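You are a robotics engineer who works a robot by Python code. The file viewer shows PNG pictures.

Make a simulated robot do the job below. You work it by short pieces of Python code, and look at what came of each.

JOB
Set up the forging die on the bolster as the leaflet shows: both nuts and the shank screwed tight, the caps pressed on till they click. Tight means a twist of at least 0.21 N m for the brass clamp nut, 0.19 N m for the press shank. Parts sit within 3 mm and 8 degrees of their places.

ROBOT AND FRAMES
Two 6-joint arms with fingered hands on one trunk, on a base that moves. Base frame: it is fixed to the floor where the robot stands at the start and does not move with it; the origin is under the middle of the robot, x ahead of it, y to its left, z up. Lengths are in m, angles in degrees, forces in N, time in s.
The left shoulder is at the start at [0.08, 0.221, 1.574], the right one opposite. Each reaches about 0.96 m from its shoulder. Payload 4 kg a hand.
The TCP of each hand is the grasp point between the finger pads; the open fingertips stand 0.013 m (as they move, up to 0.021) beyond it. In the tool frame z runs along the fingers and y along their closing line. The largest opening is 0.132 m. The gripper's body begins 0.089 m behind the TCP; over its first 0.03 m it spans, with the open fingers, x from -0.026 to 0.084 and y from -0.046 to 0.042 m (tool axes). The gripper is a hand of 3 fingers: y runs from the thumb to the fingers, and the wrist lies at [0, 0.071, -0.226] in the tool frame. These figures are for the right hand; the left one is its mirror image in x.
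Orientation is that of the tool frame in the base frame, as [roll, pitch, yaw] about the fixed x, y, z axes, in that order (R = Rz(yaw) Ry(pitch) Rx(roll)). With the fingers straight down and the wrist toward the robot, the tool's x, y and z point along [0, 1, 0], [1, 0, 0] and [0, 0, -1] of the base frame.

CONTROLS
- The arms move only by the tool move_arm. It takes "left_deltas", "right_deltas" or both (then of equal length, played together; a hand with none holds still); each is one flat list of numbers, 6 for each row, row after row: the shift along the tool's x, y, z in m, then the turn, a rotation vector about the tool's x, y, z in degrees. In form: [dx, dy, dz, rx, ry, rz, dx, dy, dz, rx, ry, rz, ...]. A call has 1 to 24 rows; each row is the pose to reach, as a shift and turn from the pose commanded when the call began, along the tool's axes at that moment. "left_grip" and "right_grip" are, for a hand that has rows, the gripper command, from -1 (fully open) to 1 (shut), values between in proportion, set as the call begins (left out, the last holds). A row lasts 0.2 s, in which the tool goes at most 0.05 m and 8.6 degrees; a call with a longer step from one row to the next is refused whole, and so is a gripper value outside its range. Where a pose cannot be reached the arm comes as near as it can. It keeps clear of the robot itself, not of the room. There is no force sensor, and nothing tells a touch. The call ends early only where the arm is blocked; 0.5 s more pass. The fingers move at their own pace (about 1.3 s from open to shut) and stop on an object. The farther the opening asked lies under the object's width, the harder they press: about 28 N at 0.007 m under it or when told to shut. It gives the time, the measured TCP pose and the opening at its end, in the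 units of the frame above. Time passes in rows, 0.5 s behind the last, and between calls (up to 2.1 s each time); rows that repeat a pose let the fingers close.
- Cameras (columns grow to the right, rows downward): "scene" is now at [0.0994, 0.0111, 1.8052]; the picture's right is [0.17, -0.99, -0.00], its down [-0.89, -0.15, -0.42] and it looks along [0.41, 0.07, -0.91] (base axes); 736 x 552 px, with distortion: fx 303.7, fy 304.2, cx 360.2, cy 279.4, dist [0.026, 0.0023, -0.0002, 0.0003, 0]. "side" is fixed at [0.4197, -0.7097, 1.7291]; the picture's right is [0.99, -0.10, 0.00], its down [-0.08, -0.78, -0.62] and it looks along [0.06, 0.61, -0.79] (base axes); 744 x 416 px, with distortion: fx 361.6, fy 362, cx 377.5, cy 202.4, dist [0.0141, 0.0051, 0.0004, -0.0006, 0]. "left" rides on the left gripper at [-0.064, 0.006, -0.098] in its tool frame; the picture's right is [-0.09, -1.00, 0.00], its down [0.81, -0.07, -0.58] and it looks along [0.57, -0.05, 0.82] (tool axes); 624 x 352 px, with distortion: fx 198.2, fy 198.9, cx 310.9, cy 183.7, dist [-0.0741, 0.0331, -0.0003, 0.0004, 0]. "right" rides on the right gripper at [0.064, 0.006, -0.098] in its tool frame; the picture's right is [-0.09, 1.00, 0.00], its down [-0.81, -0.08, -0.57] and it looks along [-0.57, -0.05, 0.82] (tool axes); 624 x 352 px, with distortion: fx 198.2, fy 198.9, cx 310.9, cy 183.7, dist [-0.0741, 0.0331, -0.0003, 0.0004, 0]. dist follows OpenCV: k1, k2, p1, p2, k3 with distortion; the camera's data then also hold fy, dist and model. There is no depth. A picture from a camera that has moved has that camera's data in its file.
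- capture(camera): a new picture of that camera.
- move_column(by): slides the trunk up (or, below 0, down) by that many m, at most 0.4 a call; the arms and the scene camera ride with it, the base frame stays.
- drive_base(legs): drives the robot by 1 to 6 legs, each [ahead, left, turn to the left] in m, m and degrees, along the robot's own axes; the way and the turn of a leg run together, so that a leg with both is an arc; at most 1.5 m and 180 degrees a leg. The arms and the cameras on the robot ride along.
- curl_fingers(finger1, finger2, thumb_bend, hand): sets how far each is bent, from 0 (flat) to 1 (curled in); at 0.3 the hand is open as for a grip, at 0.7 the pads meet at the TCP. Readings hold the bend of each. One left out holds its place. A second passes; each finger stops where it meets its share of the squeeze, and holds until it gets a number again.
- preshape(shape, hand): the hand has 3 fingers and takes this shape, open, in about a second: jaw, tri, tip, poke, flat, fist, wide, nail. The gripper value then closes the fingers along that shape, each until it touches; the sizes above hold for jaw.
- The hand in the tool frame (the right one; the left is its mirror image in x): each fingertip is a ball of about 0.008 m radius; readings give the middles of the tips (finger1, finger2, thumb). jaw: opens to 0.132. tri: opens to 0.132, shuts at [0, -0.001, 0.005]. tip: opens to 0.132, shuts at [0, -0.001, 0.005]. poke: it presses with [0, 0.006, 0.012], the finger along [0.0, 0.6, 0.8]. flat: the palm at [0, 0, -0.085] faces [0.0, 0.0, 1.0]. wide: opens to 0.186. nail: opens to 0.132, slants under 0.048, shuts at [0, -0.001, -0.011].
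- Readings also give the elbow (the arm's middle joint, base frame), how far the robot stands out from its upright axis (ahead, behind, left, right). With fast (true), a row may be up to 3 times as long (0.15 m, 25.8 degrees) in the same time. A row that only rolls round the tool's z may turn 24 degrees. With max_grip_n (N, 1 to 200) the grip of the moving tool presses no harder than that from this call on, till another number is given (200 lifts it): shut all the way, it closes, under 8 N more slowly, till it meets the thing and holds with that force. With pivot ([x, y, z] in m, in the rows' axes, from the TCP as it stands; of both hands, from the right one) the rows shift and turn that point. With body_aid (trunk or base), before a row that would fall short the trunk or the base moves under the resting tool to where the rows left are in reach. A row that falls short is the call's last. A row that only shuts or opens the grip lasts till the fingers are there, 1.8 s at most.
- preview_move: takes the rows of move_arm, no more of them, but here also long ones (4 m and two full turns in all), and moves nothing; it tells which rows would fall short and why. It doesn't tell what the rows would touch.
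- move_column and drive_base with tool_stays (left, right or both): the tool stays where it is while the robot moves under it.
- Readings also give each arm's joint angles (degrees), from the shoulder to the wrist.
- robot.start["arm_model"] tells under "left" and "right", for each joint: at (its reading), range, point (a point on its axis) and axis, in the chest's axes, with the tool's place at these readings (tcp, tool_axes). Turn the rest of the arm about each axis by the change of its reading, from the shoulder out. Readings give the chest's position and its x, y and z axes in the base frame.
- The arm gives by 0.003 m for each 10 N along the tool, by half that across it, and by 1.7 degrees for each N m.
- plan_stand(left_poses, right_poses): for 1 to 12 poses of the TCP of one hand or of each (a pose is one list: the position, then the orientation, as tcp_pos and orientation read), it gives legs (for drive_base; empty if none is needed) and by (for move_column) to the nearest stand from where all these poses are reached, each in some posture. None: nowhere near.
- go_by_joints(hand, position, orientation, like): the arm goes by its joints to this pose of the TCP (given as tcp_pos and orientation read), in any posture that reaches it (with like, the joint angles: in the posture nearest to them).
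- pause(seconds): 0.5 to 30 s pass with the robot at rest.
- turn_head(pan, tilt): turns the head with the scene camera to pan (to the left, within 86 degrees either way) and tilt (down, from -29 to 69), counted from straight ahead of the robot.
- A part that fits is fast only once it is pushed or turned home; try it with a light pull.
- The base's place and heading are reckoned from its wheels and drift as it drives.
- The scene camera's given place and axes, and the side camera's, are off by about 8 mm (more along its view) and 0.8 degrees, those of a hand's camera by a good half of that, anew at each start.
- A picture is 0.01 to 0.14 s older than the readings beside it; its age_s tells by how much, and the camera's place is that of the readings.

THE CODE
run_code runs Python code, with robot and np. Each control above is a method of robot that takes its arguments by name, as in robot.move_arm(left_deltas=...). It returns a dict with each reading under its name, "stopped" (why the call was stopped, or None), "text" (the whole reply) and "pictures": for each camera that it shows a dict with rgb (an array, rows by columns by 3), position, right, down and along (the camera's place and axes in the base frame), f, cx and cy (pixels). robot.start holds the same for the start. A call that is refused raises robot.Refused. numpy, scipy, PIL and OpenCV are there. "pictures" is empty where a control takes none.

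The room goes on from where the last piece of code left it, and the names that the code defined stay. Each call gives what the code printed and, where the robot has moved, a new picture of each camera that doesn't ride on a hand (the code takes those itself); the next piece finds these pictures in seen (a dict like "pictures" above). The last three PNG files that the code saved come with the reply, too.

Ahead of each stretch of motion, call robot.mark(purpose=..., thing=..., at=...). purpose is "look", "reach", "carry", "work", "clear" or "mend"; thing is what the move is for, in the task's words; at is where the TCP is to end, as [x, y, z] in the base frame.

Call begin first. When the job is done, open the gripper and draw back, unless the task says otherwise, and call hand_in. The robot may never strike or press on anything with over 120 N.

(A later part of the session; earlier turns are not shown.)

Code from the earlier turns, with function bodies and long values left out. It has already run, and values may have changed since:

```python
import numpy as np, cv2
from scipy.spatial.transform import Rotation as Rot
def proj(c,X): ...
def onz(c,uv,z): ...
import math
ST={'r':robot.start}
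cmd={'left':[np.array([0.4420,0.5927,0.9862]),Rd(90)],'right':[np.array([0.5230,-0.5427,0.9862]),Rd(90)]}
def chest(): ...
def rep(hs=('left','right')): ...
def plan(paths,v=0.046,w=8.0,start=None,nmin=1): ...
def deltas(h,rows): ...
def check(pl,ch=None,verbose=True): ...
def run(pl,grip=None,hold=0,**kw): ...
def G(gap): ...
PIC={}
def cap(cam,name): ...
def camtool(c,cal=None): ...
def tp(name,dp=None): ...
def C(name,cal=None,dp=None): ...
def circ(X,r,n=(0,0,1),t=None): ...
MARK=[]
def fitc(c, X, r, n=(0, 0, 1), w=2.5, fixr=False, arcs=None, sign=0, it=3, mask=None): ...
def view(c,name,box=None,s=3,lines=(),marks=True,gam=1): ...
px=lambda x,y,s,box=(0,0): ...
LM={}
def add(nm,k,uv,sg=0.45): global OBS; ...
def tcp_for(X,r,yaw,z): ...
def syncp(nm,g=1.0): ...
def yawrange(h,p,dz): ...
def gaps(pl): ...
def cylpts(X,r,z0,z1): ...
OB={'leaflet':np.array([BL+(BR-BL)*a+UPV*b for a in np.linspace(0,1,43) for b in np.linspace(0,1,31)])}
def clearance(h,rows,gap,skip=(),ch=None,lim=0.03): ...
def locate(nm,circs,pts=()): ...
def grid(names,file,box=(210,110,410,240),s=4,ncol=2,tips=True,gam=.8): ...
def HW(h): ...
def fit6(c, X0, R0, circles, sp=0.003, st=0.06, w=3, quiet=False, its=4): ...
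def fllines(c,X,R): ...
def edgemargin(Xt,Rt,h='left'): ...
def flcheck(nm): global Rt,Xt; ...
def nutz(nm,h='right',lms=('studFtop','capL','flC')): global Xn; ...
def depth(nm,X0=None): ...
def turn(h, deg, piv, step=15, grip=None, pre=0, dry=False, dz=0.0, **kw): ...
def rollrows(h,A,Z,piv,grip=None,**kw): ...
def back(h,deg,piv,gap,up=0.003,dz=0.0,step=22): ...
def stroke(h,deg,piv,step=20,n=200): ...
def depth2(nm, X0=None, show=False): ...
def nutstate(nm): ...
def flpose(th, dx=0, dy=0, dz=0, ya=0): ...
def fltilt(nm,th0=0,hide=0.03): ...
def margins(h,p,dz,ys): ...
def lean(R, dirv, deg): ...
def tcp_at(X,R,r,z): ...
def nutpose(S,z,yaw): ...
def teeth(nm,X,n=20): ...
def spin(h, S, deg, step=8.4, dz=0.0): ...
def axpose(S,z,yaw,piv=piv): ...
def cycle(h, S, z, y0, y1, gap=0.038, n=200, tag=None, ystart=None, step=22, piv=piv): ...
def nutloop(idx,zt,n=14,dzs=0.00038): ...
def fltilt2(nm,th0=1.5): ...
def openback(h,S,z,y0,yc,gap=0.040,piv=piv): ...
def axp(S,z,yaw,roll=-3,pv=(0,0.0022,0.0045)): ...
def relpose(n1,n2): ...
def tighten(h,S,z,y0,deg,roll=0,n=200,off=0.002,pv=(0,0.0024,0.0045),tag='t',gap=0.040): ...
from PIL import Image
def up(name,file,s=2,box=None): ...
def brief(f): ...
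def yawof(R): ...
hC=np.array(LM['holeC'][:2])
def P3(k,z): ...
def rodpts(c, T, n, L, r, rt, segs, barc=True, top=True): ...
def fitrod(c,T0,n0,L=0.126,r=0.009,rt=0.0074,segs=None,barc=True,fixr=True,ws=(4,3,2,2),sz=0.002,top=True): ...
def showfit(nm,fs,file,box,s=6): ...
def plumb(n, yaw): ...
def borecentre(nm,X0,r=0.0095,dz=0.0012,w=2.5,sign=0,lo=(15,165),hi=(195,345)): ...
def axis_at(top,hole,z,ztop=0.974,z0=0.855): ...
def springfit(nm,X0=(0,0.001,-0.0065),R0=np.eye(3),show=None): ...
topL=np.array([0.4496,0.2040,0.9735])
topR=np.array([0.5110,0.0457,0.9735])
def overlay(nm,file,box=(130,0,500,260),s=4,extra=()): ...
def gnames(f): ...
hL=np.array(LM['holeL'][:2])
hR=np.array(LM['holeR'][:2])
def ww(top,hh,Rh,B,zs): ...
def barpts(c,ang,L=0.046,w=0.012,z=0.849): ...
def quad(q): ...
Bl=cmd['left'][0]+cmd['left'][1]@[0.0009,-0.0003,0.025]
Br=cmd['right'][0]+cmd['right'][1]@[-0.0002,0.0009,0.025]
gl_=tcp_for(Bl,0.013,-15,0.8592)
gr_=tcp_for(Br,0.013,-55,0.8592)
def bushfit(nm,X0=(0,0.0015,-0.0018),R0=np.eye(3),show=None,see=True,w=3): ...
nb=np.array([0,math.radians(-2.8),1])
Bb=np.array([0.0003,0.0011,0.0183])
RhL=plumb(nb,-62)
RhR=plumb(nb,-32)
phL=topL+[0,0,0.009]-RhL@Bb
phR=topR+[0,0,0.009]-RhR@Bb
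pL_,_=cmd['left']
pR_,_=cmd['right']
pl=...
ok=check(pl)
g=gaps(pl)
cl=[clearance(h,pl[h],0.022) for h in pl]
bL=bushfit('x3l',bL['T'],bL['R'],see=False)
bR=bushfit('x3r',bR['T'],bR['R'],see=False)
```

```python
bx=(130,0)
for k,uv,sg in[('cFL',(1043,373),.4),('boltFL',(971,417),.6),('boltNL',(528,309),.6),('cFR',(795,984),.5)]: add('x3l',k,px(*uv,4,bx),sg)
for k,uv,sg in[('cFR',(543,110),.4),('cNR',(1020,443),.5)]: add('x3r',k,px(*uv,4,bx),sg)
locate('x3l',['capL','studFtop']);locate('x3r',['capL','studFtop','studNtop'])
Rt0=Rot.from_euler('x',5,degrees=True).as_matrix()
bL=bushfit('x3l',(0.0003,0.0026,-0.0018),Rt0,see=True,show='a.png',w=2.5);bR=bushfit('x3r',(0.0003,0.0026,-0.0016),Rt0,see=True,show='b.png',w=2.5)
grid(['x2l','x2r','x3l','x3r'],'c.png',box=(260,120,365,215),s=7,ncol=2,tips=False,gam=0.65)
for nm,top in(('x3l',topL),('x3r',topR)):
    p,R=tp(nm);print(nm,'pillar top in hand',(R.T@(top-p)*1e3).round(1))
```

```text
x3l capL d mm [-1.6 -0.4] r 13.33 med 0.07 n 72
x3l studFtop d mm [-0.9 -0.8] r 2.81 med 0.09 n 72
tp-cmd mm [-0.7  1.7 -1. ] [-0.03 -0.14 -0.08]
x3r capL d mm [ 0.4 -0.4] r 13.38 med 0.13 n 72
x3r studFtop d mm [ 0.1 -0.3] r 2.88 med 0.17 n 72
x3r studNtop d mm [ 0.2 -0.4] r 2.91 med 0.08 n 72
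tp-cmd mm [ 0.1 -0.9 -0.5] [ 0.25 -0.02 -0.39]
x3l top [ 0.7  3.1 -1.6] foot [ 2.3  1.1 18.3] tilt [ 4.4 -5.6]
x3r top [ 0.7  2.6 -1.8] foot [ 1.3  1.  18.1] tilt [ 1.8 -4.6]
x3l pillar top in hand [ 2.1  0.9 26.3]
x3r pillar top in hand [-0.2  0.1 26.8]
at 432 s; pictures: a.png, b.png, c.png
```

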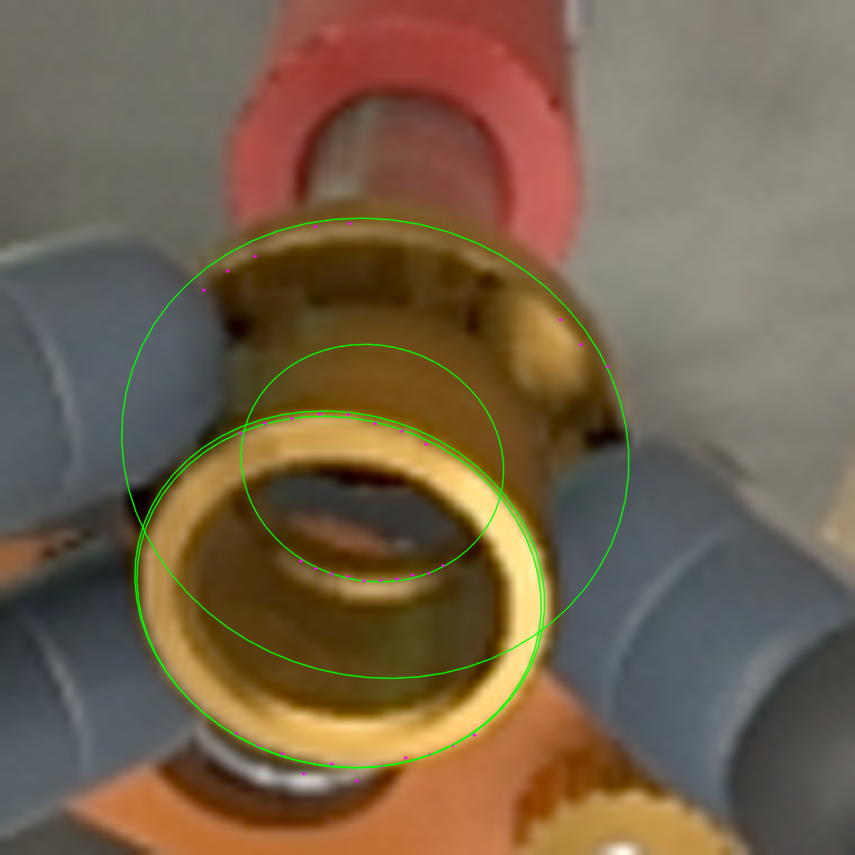

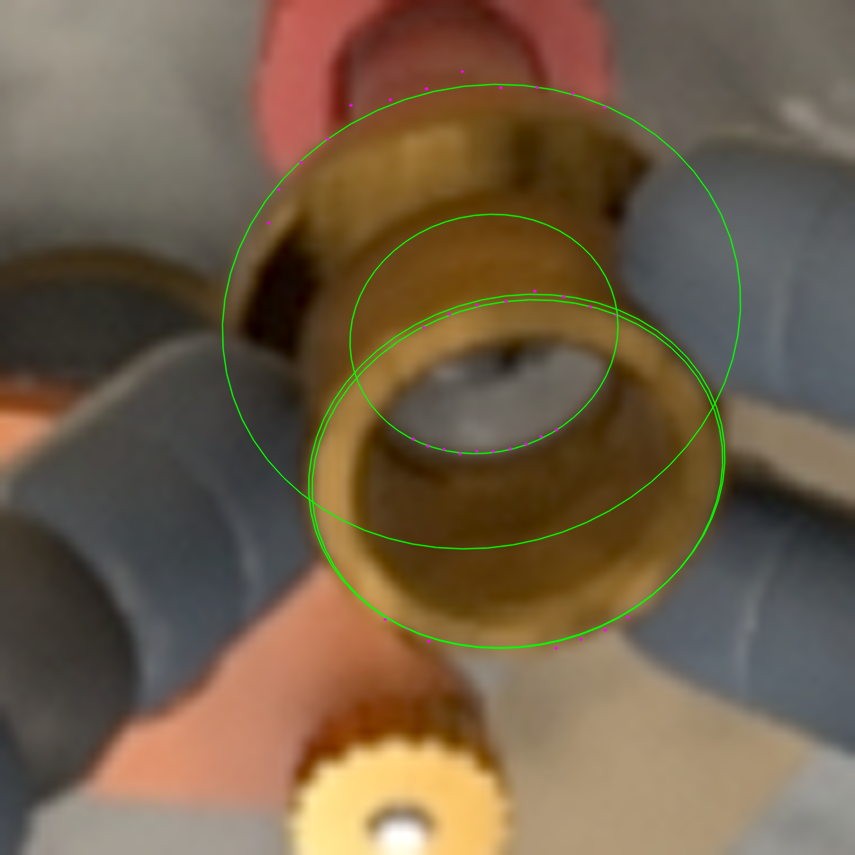

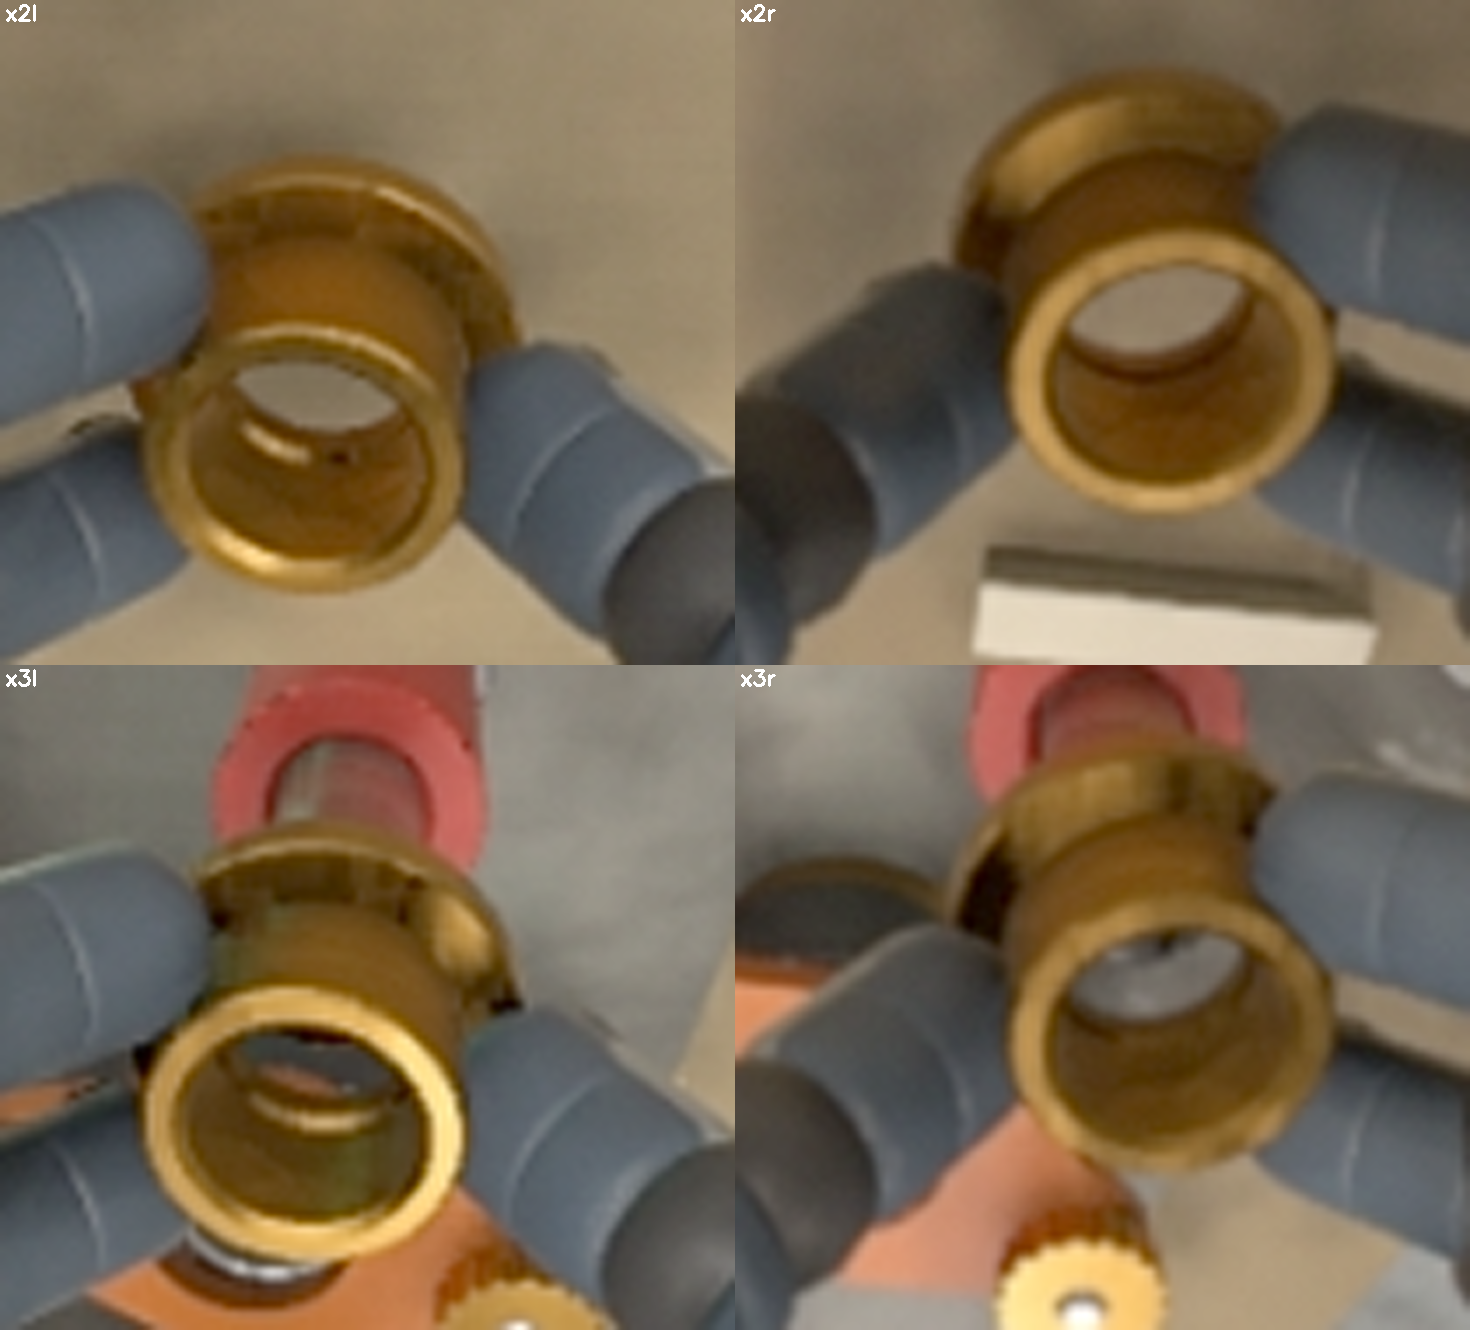

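```python
syncp('x3l');syncp('x3r')
nb=np.array([0,math.radians(-3.4),1])
RhL=plumb(nb,-62);RhR=plumb(nb,-32)
BbL=np.array([0.0002,0.0011,0.018]);BbR=np.array([0.0007,0.0010,0.0183])
zs=[(0.977,0.28),(0.967,0.3),(0.952,0.6),(0.937,1),(0.9298,0.4)]
pl=plan({'left':ww(topL,hL,RhL,BbL,zs),'right':ww(topR,hR,RhR,BbR,zs)},v=0.011)
assert check(pl)
run(pl);rep()
cap('right','x4r');cap('left','x4l')
grid(['x4l','x4r'],'a.png',box=(230,90,400,260),s=5,ncol=2)
```

```text
left 11 rows; margins [21, 21, 22, 22, 22, 23, 23, 24, 24, 24, 25] max jump 2 end q [  -8.   -6.    0.  120.  -21.  -83. -147.] elbow z min 1.073
right 11 rows; margins [18, 18, 18, 18, 18, 19, 19, 19, 20, 20, 20] max jump 1 end q [-29.  13.   0.  97.  18. -78. 152.] elbow z min 1.095
left t 435.0 pos [0.4511 0.2054 0.9493] err mm [-0.3  0.4  1.6] rot [-0.   0.  -0.1] gap 0.0223 q [-7.8, -6.6, 0.0, 121.0, -20.6, -83.6, -147.7] chest z 1.4487 stopped None
right t 435.0 pos [0.5121 0.0478 0.9495] err mm [0.5 0.  1.5] rot [ 0.01 -0.36  0.1 ] gap 0.0195 q [-28.8, 13.2, 0.0, 97.8, 17.3, -78.2, 152.0] chest z 1.4487 stopped None
at 435 s; pictures: scene, side, a.png
```

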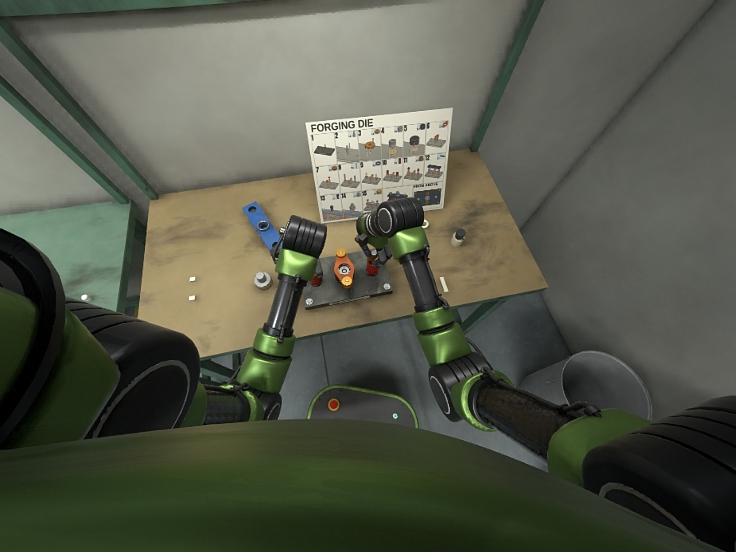

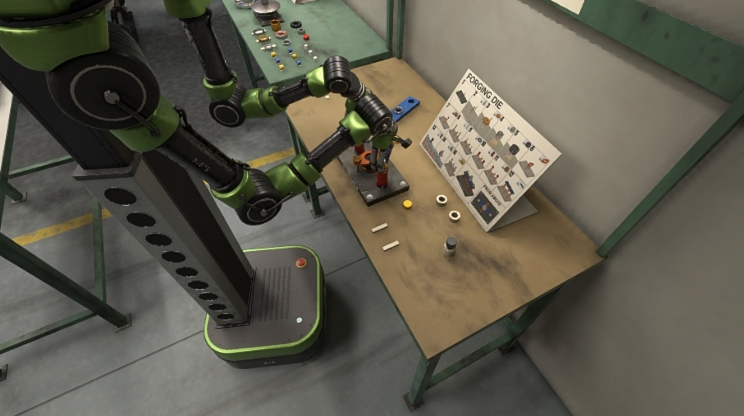

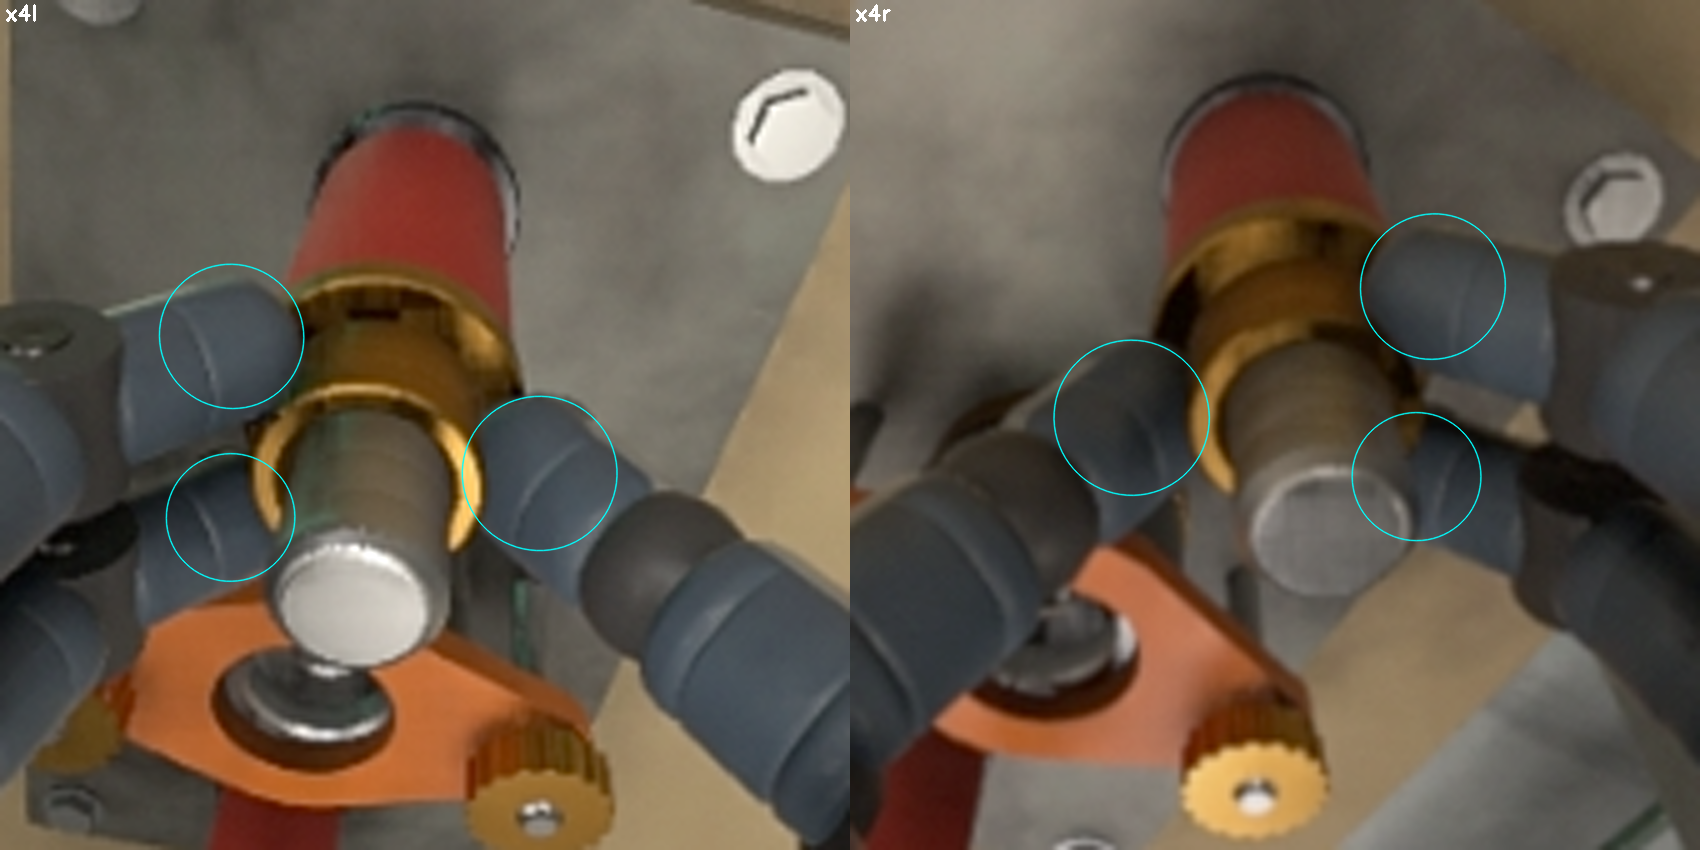

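```python
robot.mark(purpose='clear',thing='brass bush',at=[float(hL[0]),float(hL[1]),0.99])
run({h:[tuple(cmd[h])] for h in cmd},{'left':G(0.046),'right':G(0.046)});rep()
cap('right','x5r');cap('left','x5l')
grid(['x5l','x5r'],'a.png',box=(230,90,400,260),s=5,ncol=2)
dzc=chest()[2]-1.582;print(dzc)
BC=(np.array(LM['blueN'])+np.array(LM['blueF']))/2;print(BC,LM['blueC'],np.linalg.norm(np.array(LM['blueN'])-LM['blueF']),np.linalg.norm(hL-hR),math.degrees(math.atan2(*(np.array(LM['blueF'])-LM['blueN'])[1::-1])),math.degrees(math.atan2(*(hR-hL)[::-1])))
for z in(0.856,0.89,0.95): print(z,yawrange('left',np.r_[BC[:2],z],dzc),margins('left',np.r_[BC[:2],z],dzc,[44]))
for z in(0.95,1.0): print(z,yawrange('left',np.r_[hC,z],dzc),margins('left',np.r_[hC,z],dzc,[-69]))
for nm,box in(('v0',(180,205,360,295)),('w0l',(190,215,360,305))):
    up(nm,nm+'.png',8,box)
```

```text
left t 436.5 pos [0.4516 0.2044 0.9486] err mm [ 0.2 -0.6  0.9] rot [-0.   0.  -0.1] gap 0.045 q [-7.8, -6.7, 0.0, 121.0, -20.7, -83.5, -147.7] chest z 1.4491 stopped None
right t 436.5 pos [0.5128 0.0483 0.9482] err mm [1.2 0.5 0.2] rot [ 0.06 -0.27  0.1 ] gap 0.0465 q [-28.8, 13.1, 0.0, 97.6, 17.3, -78.0, 151.9] chest z 1.4491 stopped None
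-0.13290000000000002
[0.6153 0.4189 0.8577] [0.6145 0.4191 0.8667] 0.17010802701674793 0.16972189806312524 43.971925909761964 -68.61862384641547
0.856 [[-180, -80], [-60, 55], [165, 175]] [(15, 39)]
0.89 [[-180, -80], [-60, 60], [160, 175]] [(9, 49)]
0.95 [[-175, -80], [-60, 35]] [(0, 60)]
0.95 [[-180, -115], [-90, -20], [170, 175]] [(32, 116)]
1.0 [[-180, -115], [-90, -30]] [(24, 122)]
at 437 s; pictures: scene, side, a.png, v0.png, w0l.png
```

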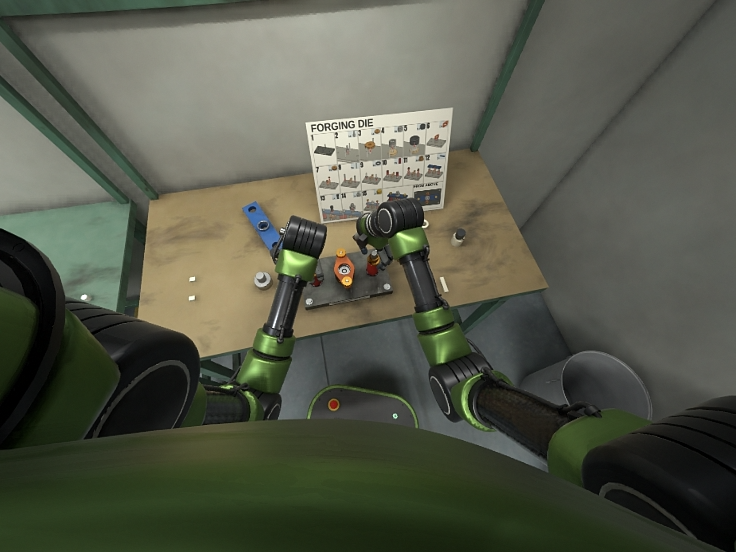

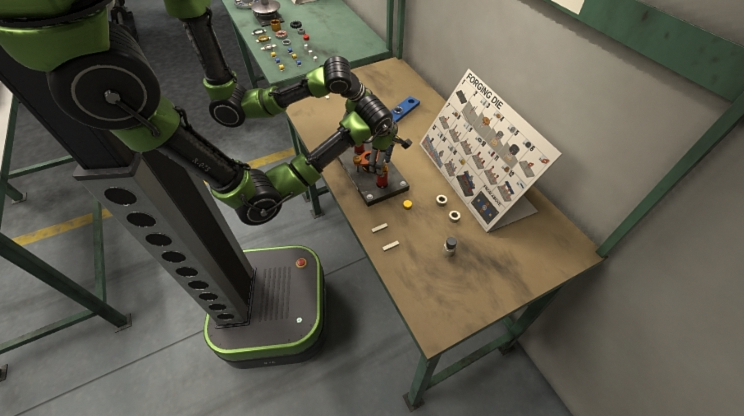

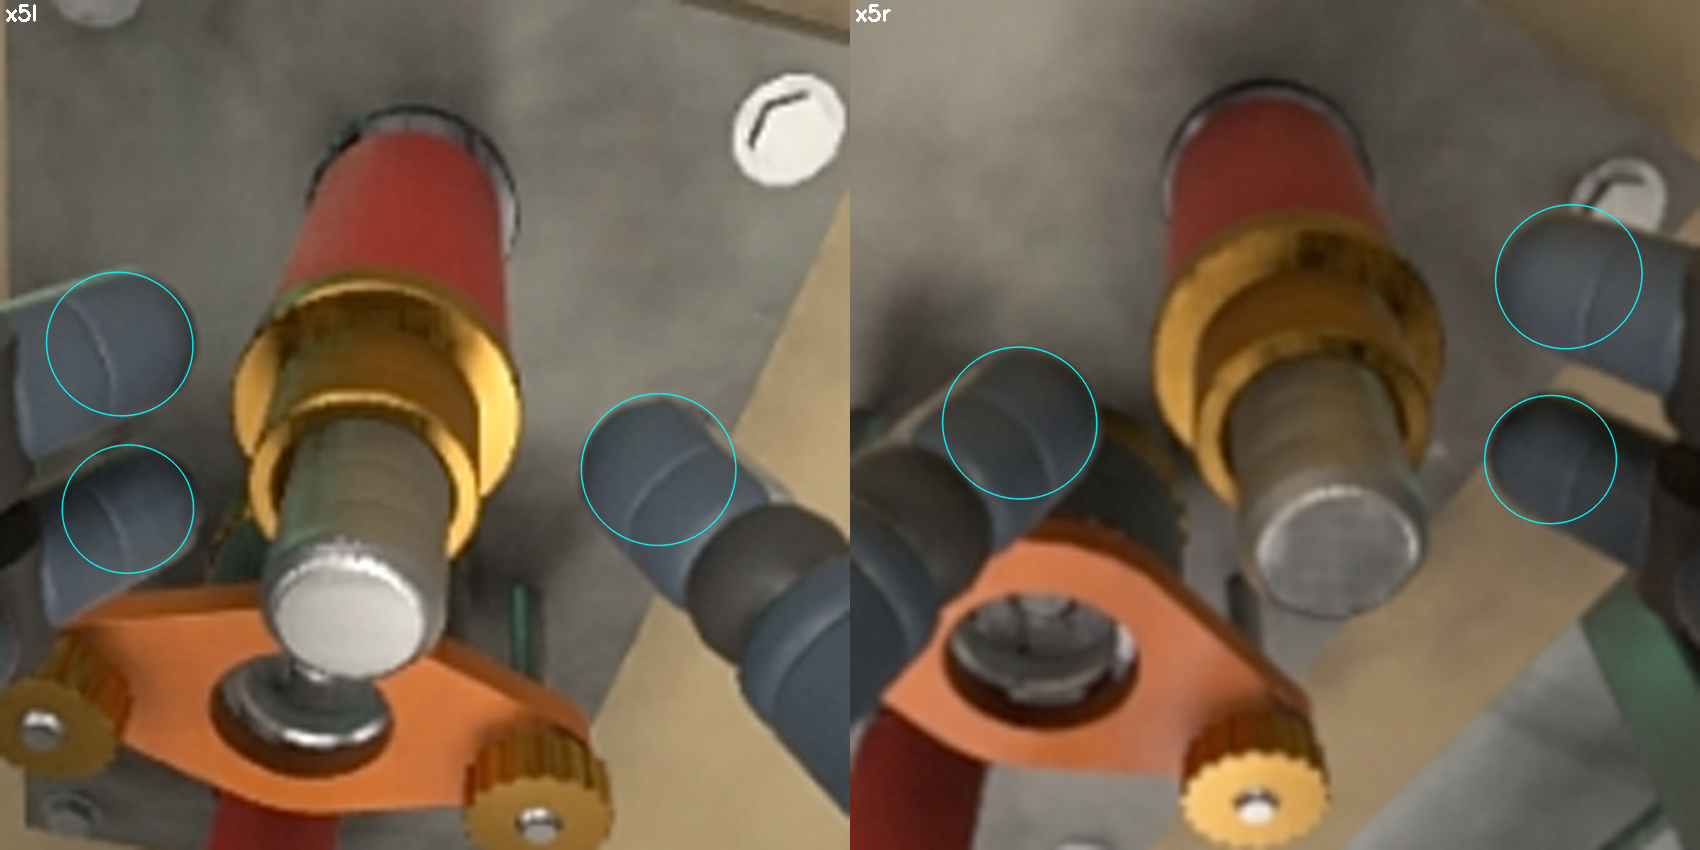

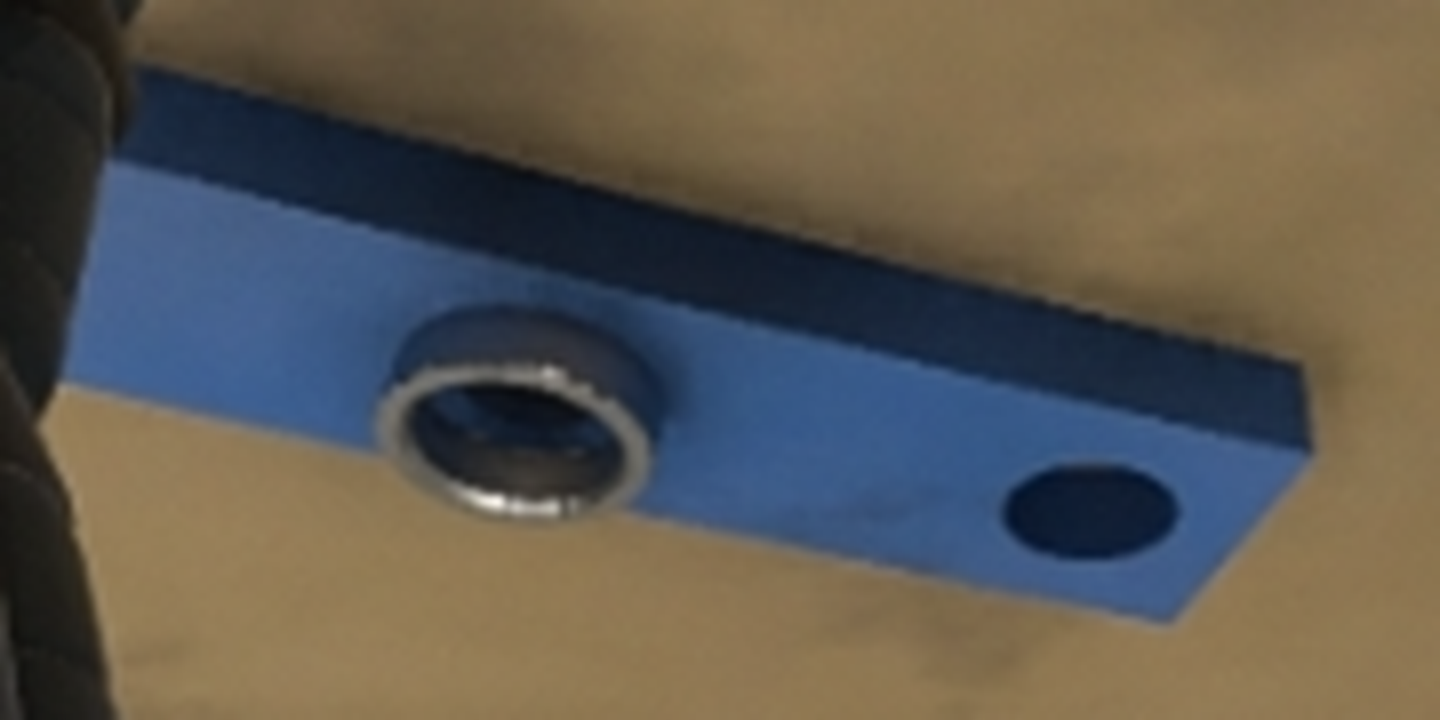

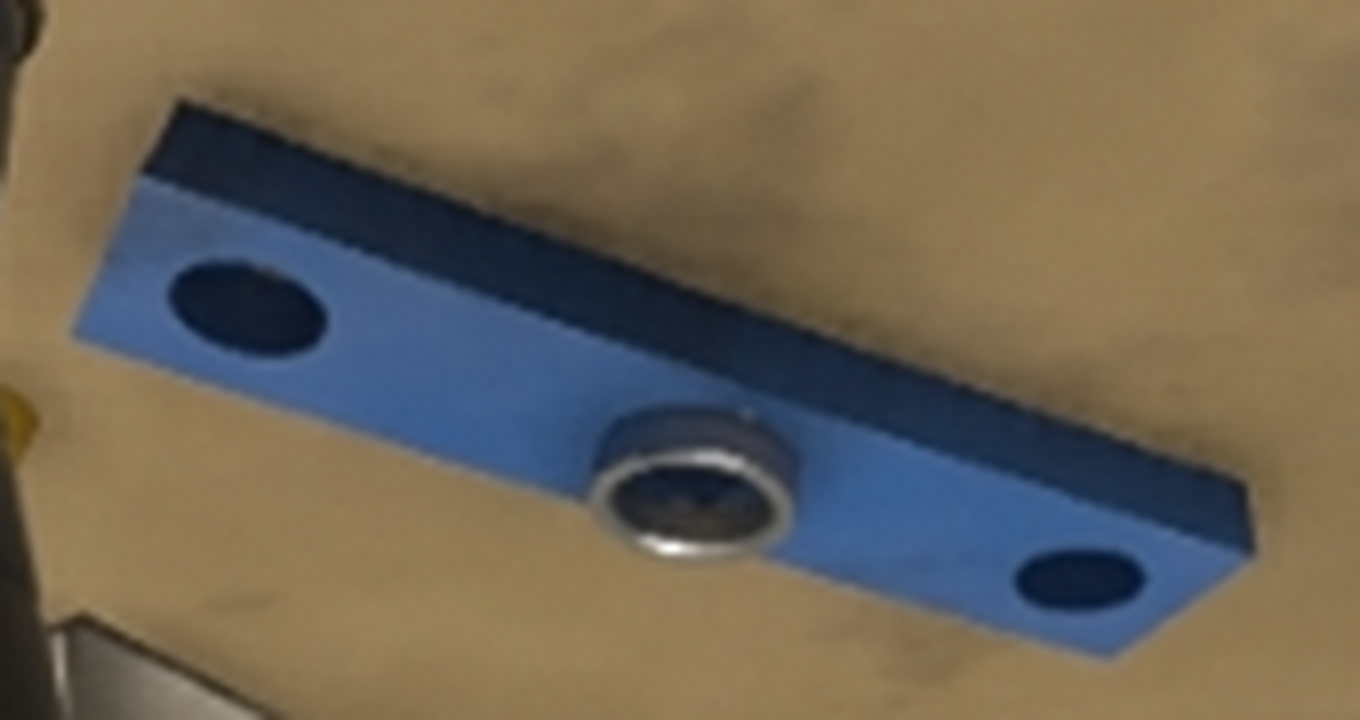

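```python
c=C('w0l');bx=(190,215)
cs=[onz(c,px(*u,8,bx),0.8577) for u in[(145,172),(72,335),(1112,658),(1256,552)]];cb=[onz(c,px(*u,8,bx),0.8413) for u in[(181,98),(1245,484)]]
a44=np.array([math.cos(math.radians(43.97)),math.sin(math.radians(43.97)),0]);b44=np.array([-a44[1],a44[0],0])
for q in cs+cb: print(round((q-BC)@a44*1e3,1),round((q-BC)@b44*1e3,1))
c=C('v0');bx=(180,205)
for u,z in[((1313,455),.8577),((1172,626),.8577),((1300,364),.8413)]:
    q=onz(c,px(*u,8,bx),z);print('v0',round((q-BC)@a44*1e3,1),round((q-BC)@b44*1e3,1))
MARK.clear();fb=fitc(c,np.r_[BC[:2],0.8667],0.016,w=3,arcs=[(20,160)]);print(fb['X'],fb['r']);MARK.clear()
for nm in('x3l','w3l'):
    c=C(nm);X=np.array(LM['blueN']);uv=proj(c,X)[0];f_h=fitc(c,X,0.0134,w=4);print(nm,f_h['X'],f_h['r'],f_h['med'])
MARK.clear()
# punch views
best=[]
for nm,P_ in PIC.items():
    if P_['cam'] in('right','left'):
        try:c=C(nm)
        except: continue
        d=np.array(LM['punchtop'])-c['position']
        if d@np.array(c['along'])>0.03:
            uv=proj(c,LM['punchtop'])[0]
            if 20<uv[0]<600 and 20<uv[1]<330 and d@np.array(c['along'])/np.linalg.norm(d)>0.5: best.append((round(float(np.linalg.norm(d)),3),nm,uv.round().tolist()))
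print(sorted(best)[:14])
```

```text
-109.6 27.4
-110.1 -23.8
108.1 -23.7
107.1 28.0
-110.0 25.9
109.3 25.1
v0 108.8 26.7
v0 109.7 -25.8
v0 109.3 25.9
[0.6132 0.4209 0.8667] 0.016328452733543334
x3l [0.5533 0.3588 0.8577] 0.01333743120132464 0.03999183675748662
w3l [0.5536 0.3588 0.8577] 0.013320349618509648 0.04477305792615159
[(0.119, 'g6', [369.0, 273.0]), (0.119, 'g7', [370.0, 273.0]), (0.129, 'g8', [364.0, 251.0]), (0.135, 'n4', [34.0, 211.0]), (0.136, 'n3', [34.0, 210.0]), (0.146, 'g5', [360.0, 219.0]), (0.158, 'n2', [125.0, 159.0]), (0.159, 'n1', [124.0, 160.0]), (0.177, 'g2', [528.0, 271.0]), (0.177, 'g3', [532.0, 274.0]), (0.186, 'u7', [487.0, 66.0]), (0.191, 'g1', [482.0, 227.0]), (0.212, 'g9', [46.0, 158.0]), (0.217, 'd6', [329.0, 327.0])]
at 437 s; pictures: none, as the robot has not moved
```

```python
def crop(nm,X,hw=45,s=6):
    uv=proj(C(nm),X)[0];x,y=int(uv[0]),int(uv[1])
    im=Image.fromarray(PIC[nm]['rgb']).crop((x-hw,y-hw,x+hw,y+hw)).resize((2*hw*s,2*hw*s),Image.BICUBIC)
    return (255*(np.array(im)/255.)**.7).astype(np.uint8)
Xp_=np.array(LM['punchtop'])-[0,0,0.025]
ims=[crop(n,Xp_) for n in['g6','g5','n2','g2','u7','w0r']]
Image.fromarray(np.vstack([np.hstack(ims[:3]),np.hstack(ims[3:])])).save('a.png')
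c=C('x3l');im=Image.fromarray(PIC['w3l']['rgb']).crop((390,150,624,352)).rotate(125,expand=True,resample=Image.BICUBIC);im.resize((im.width*4,im.height*4),Image.LANCZOS).save('b.png')
```

```text
at 437 s; pictures: a.png, b.png
```

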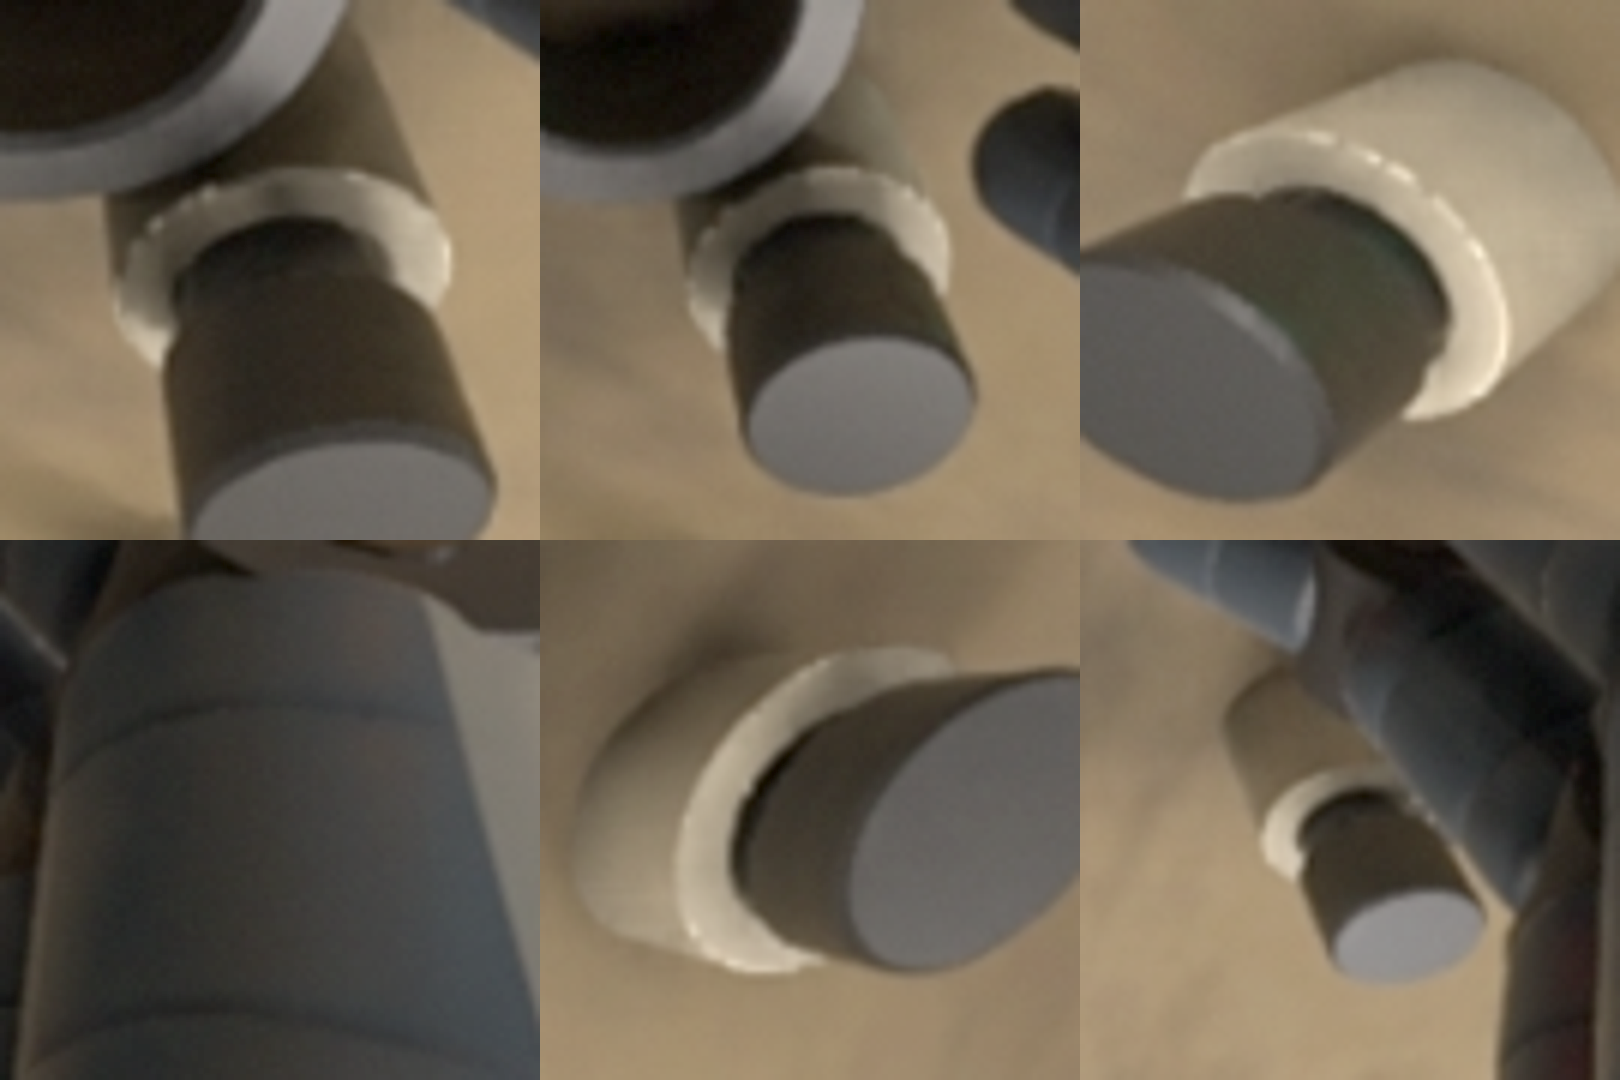

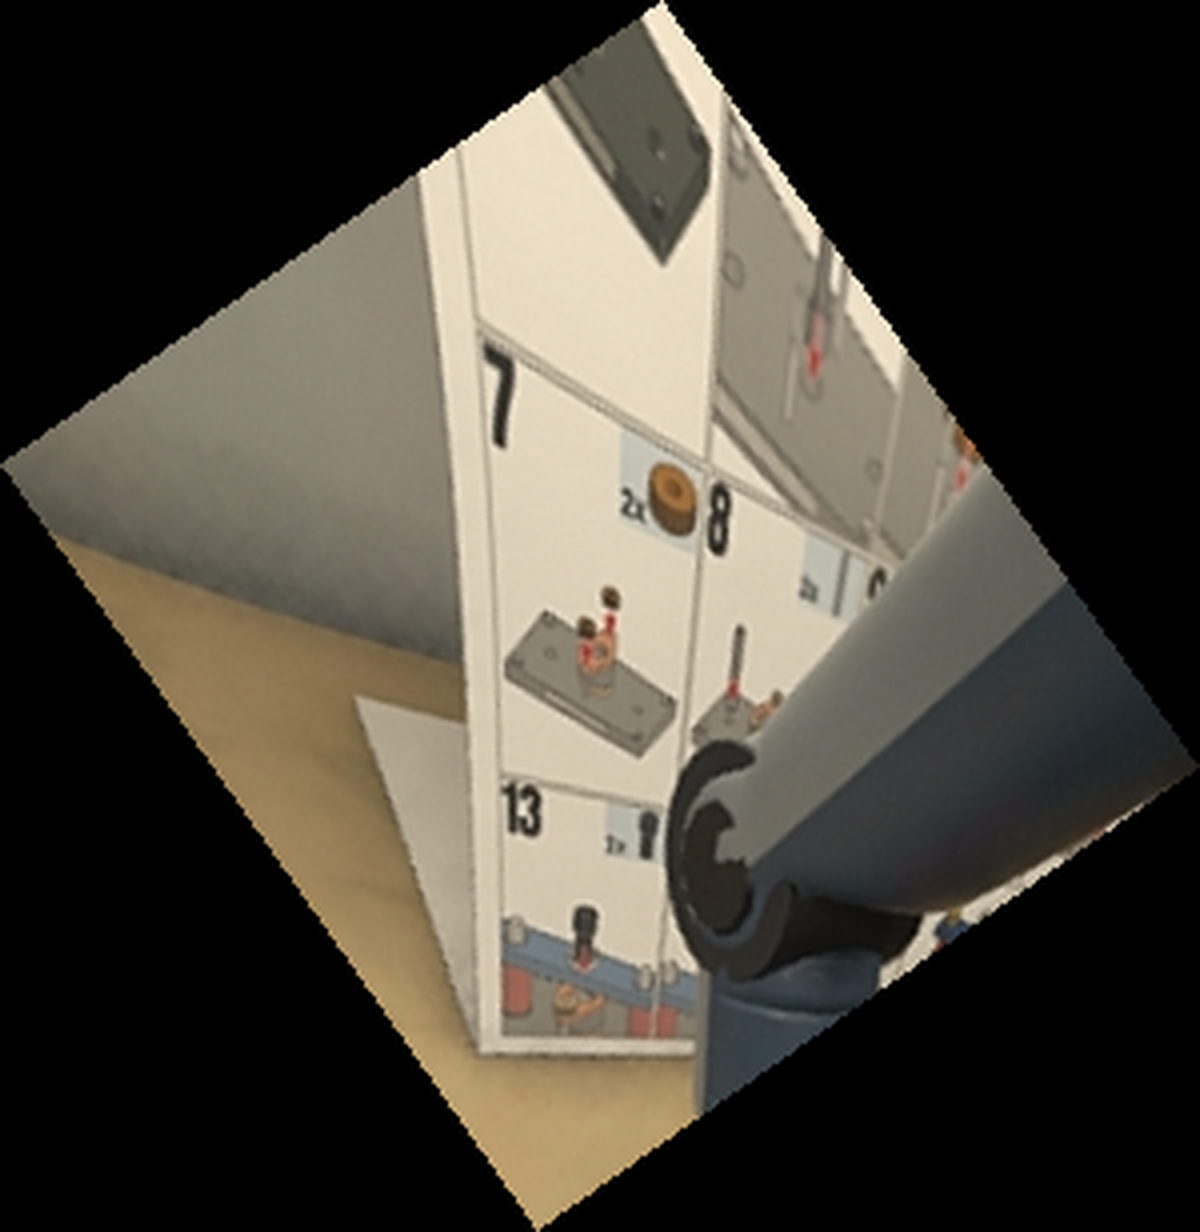

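```python
OB['bushL_']=np.vstack([cylpts(hL,0.0185,0.931,0.935),cylpts(hL,0.013,0.935,0.951)]);OB['bushR_']=np.vstack([cylpts(hR,0.0185,0.931,0.935),cylpts(hR,0.013,0.935,0.951)])
PU=np.array(LM['punchtop'])
pL_,RL_=cmd['left'];pR_,RR_=cmd['right']
hl=np.r_[BC[:2]+[-0.0003,0.0003],0.888];hr=tcp_for(PU,0.0125,-45,0.919)
pl=plan({'left':[(pL_+[0,0,0.02],RL_,0.008,0.6),(pL_+[0,0,0.024]-0.045*RL_[:,0],-58,0.025,1),(hl+[-0.03,-0.03,0.03],25,0.03,1),(hl,44,0,0.8)],
         'right':[(pR_+[0,0,0.02],RR_,0.008,0.6),(pR_+[0,0,0.024]+0.045*RR_[:,0],RR_,0.025,1),(hr+[-0.01,0.02,0.02],-45,0.02,1),(hr,-45,0,0.5)]},v=0.04)
ok=check(pl);g=gaps(pl);cl=[clearance(h,pl[h],0.046) for h in pl];print(ok,g,cl)
pv=robot.preview_move(left_deltas=deltas('left',pl['left']),right_deltas=deltas('right',pl['right']));print(pv['text'][:600])
assert ok and g>0.15 and all(v>0.0035 for c_ in cl for v in c_.values())
robot.mark(purpose='reach',thing='blue plate',at=[float(BC[0]),float(BC[1]),0.856])
run(pl);rep()
cap('right','y0r');cap('left','y0l')
up('y0l','a.png',2);grid(['y0r'],'b.png',box=(230,90,400,240),s=5,ncol=1)
```

```text
left 16 rows; margins [24, 21, 23, 27, 26, 24, 22, 19, 17, 15, 12, 11, 10, 9, 10, 11] max jump 9 end q [  14.   39.    0.   45.  -35. -104.  -63.] elbow z min 1.073
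right 16 rows; margins [20, 20, 23, 25, 26, 28, 29, 31, 33, 34, 36, 38, 39, 41, 43, 43] max jump 3 end q [  4.  27.   0.  71.  31. -72. 128.] elbow z min 1.095
True 0.164 [{'pilL': 0.01, 'sprL': 0.02, 'bushL_': 0.011}, {'punchtop': 0.016, 'pilR': 0.012, 'sprR': 0.016, 'bushR_': 0.01}]
every row is in reach
left fingertips at the last pose, as now bent (base frame): [[0.628, 0.388, 0.883], [0.645, 0.405, 0.883], [0.593, 0.442, 0.884]]
right fingertips at the last pose, as now bent (base frame): [[0.664, -0.237, 0.915], [0.647, -0.22, 0.916], [0.701, -0.183, 0.917]]
left t 440.3 pos [0.6149 0.42   0.8876] err mm [-0.1  0.8 -0.4] rot [-0.15 -0.28  0.1 ] gap 0.045 q [14.3, 37.9, 0.0, 48.3, -35.0, -105.2, -63.9] chest z 1.4499 stopped None
right t 440.3 pos [ 0.6773 -0.2058  0.9212] err mm [ 0.9 -0.   2.2] rot [-0.28 -0.14  0.1 ] gap 0.0464 q [3.7, 26.5, 0.0, 72.9, 30.3, -72.7, 128.8] chest z 1.4499 stopped None
at 440 s; pictures: scene, side, a.png, b.png
```

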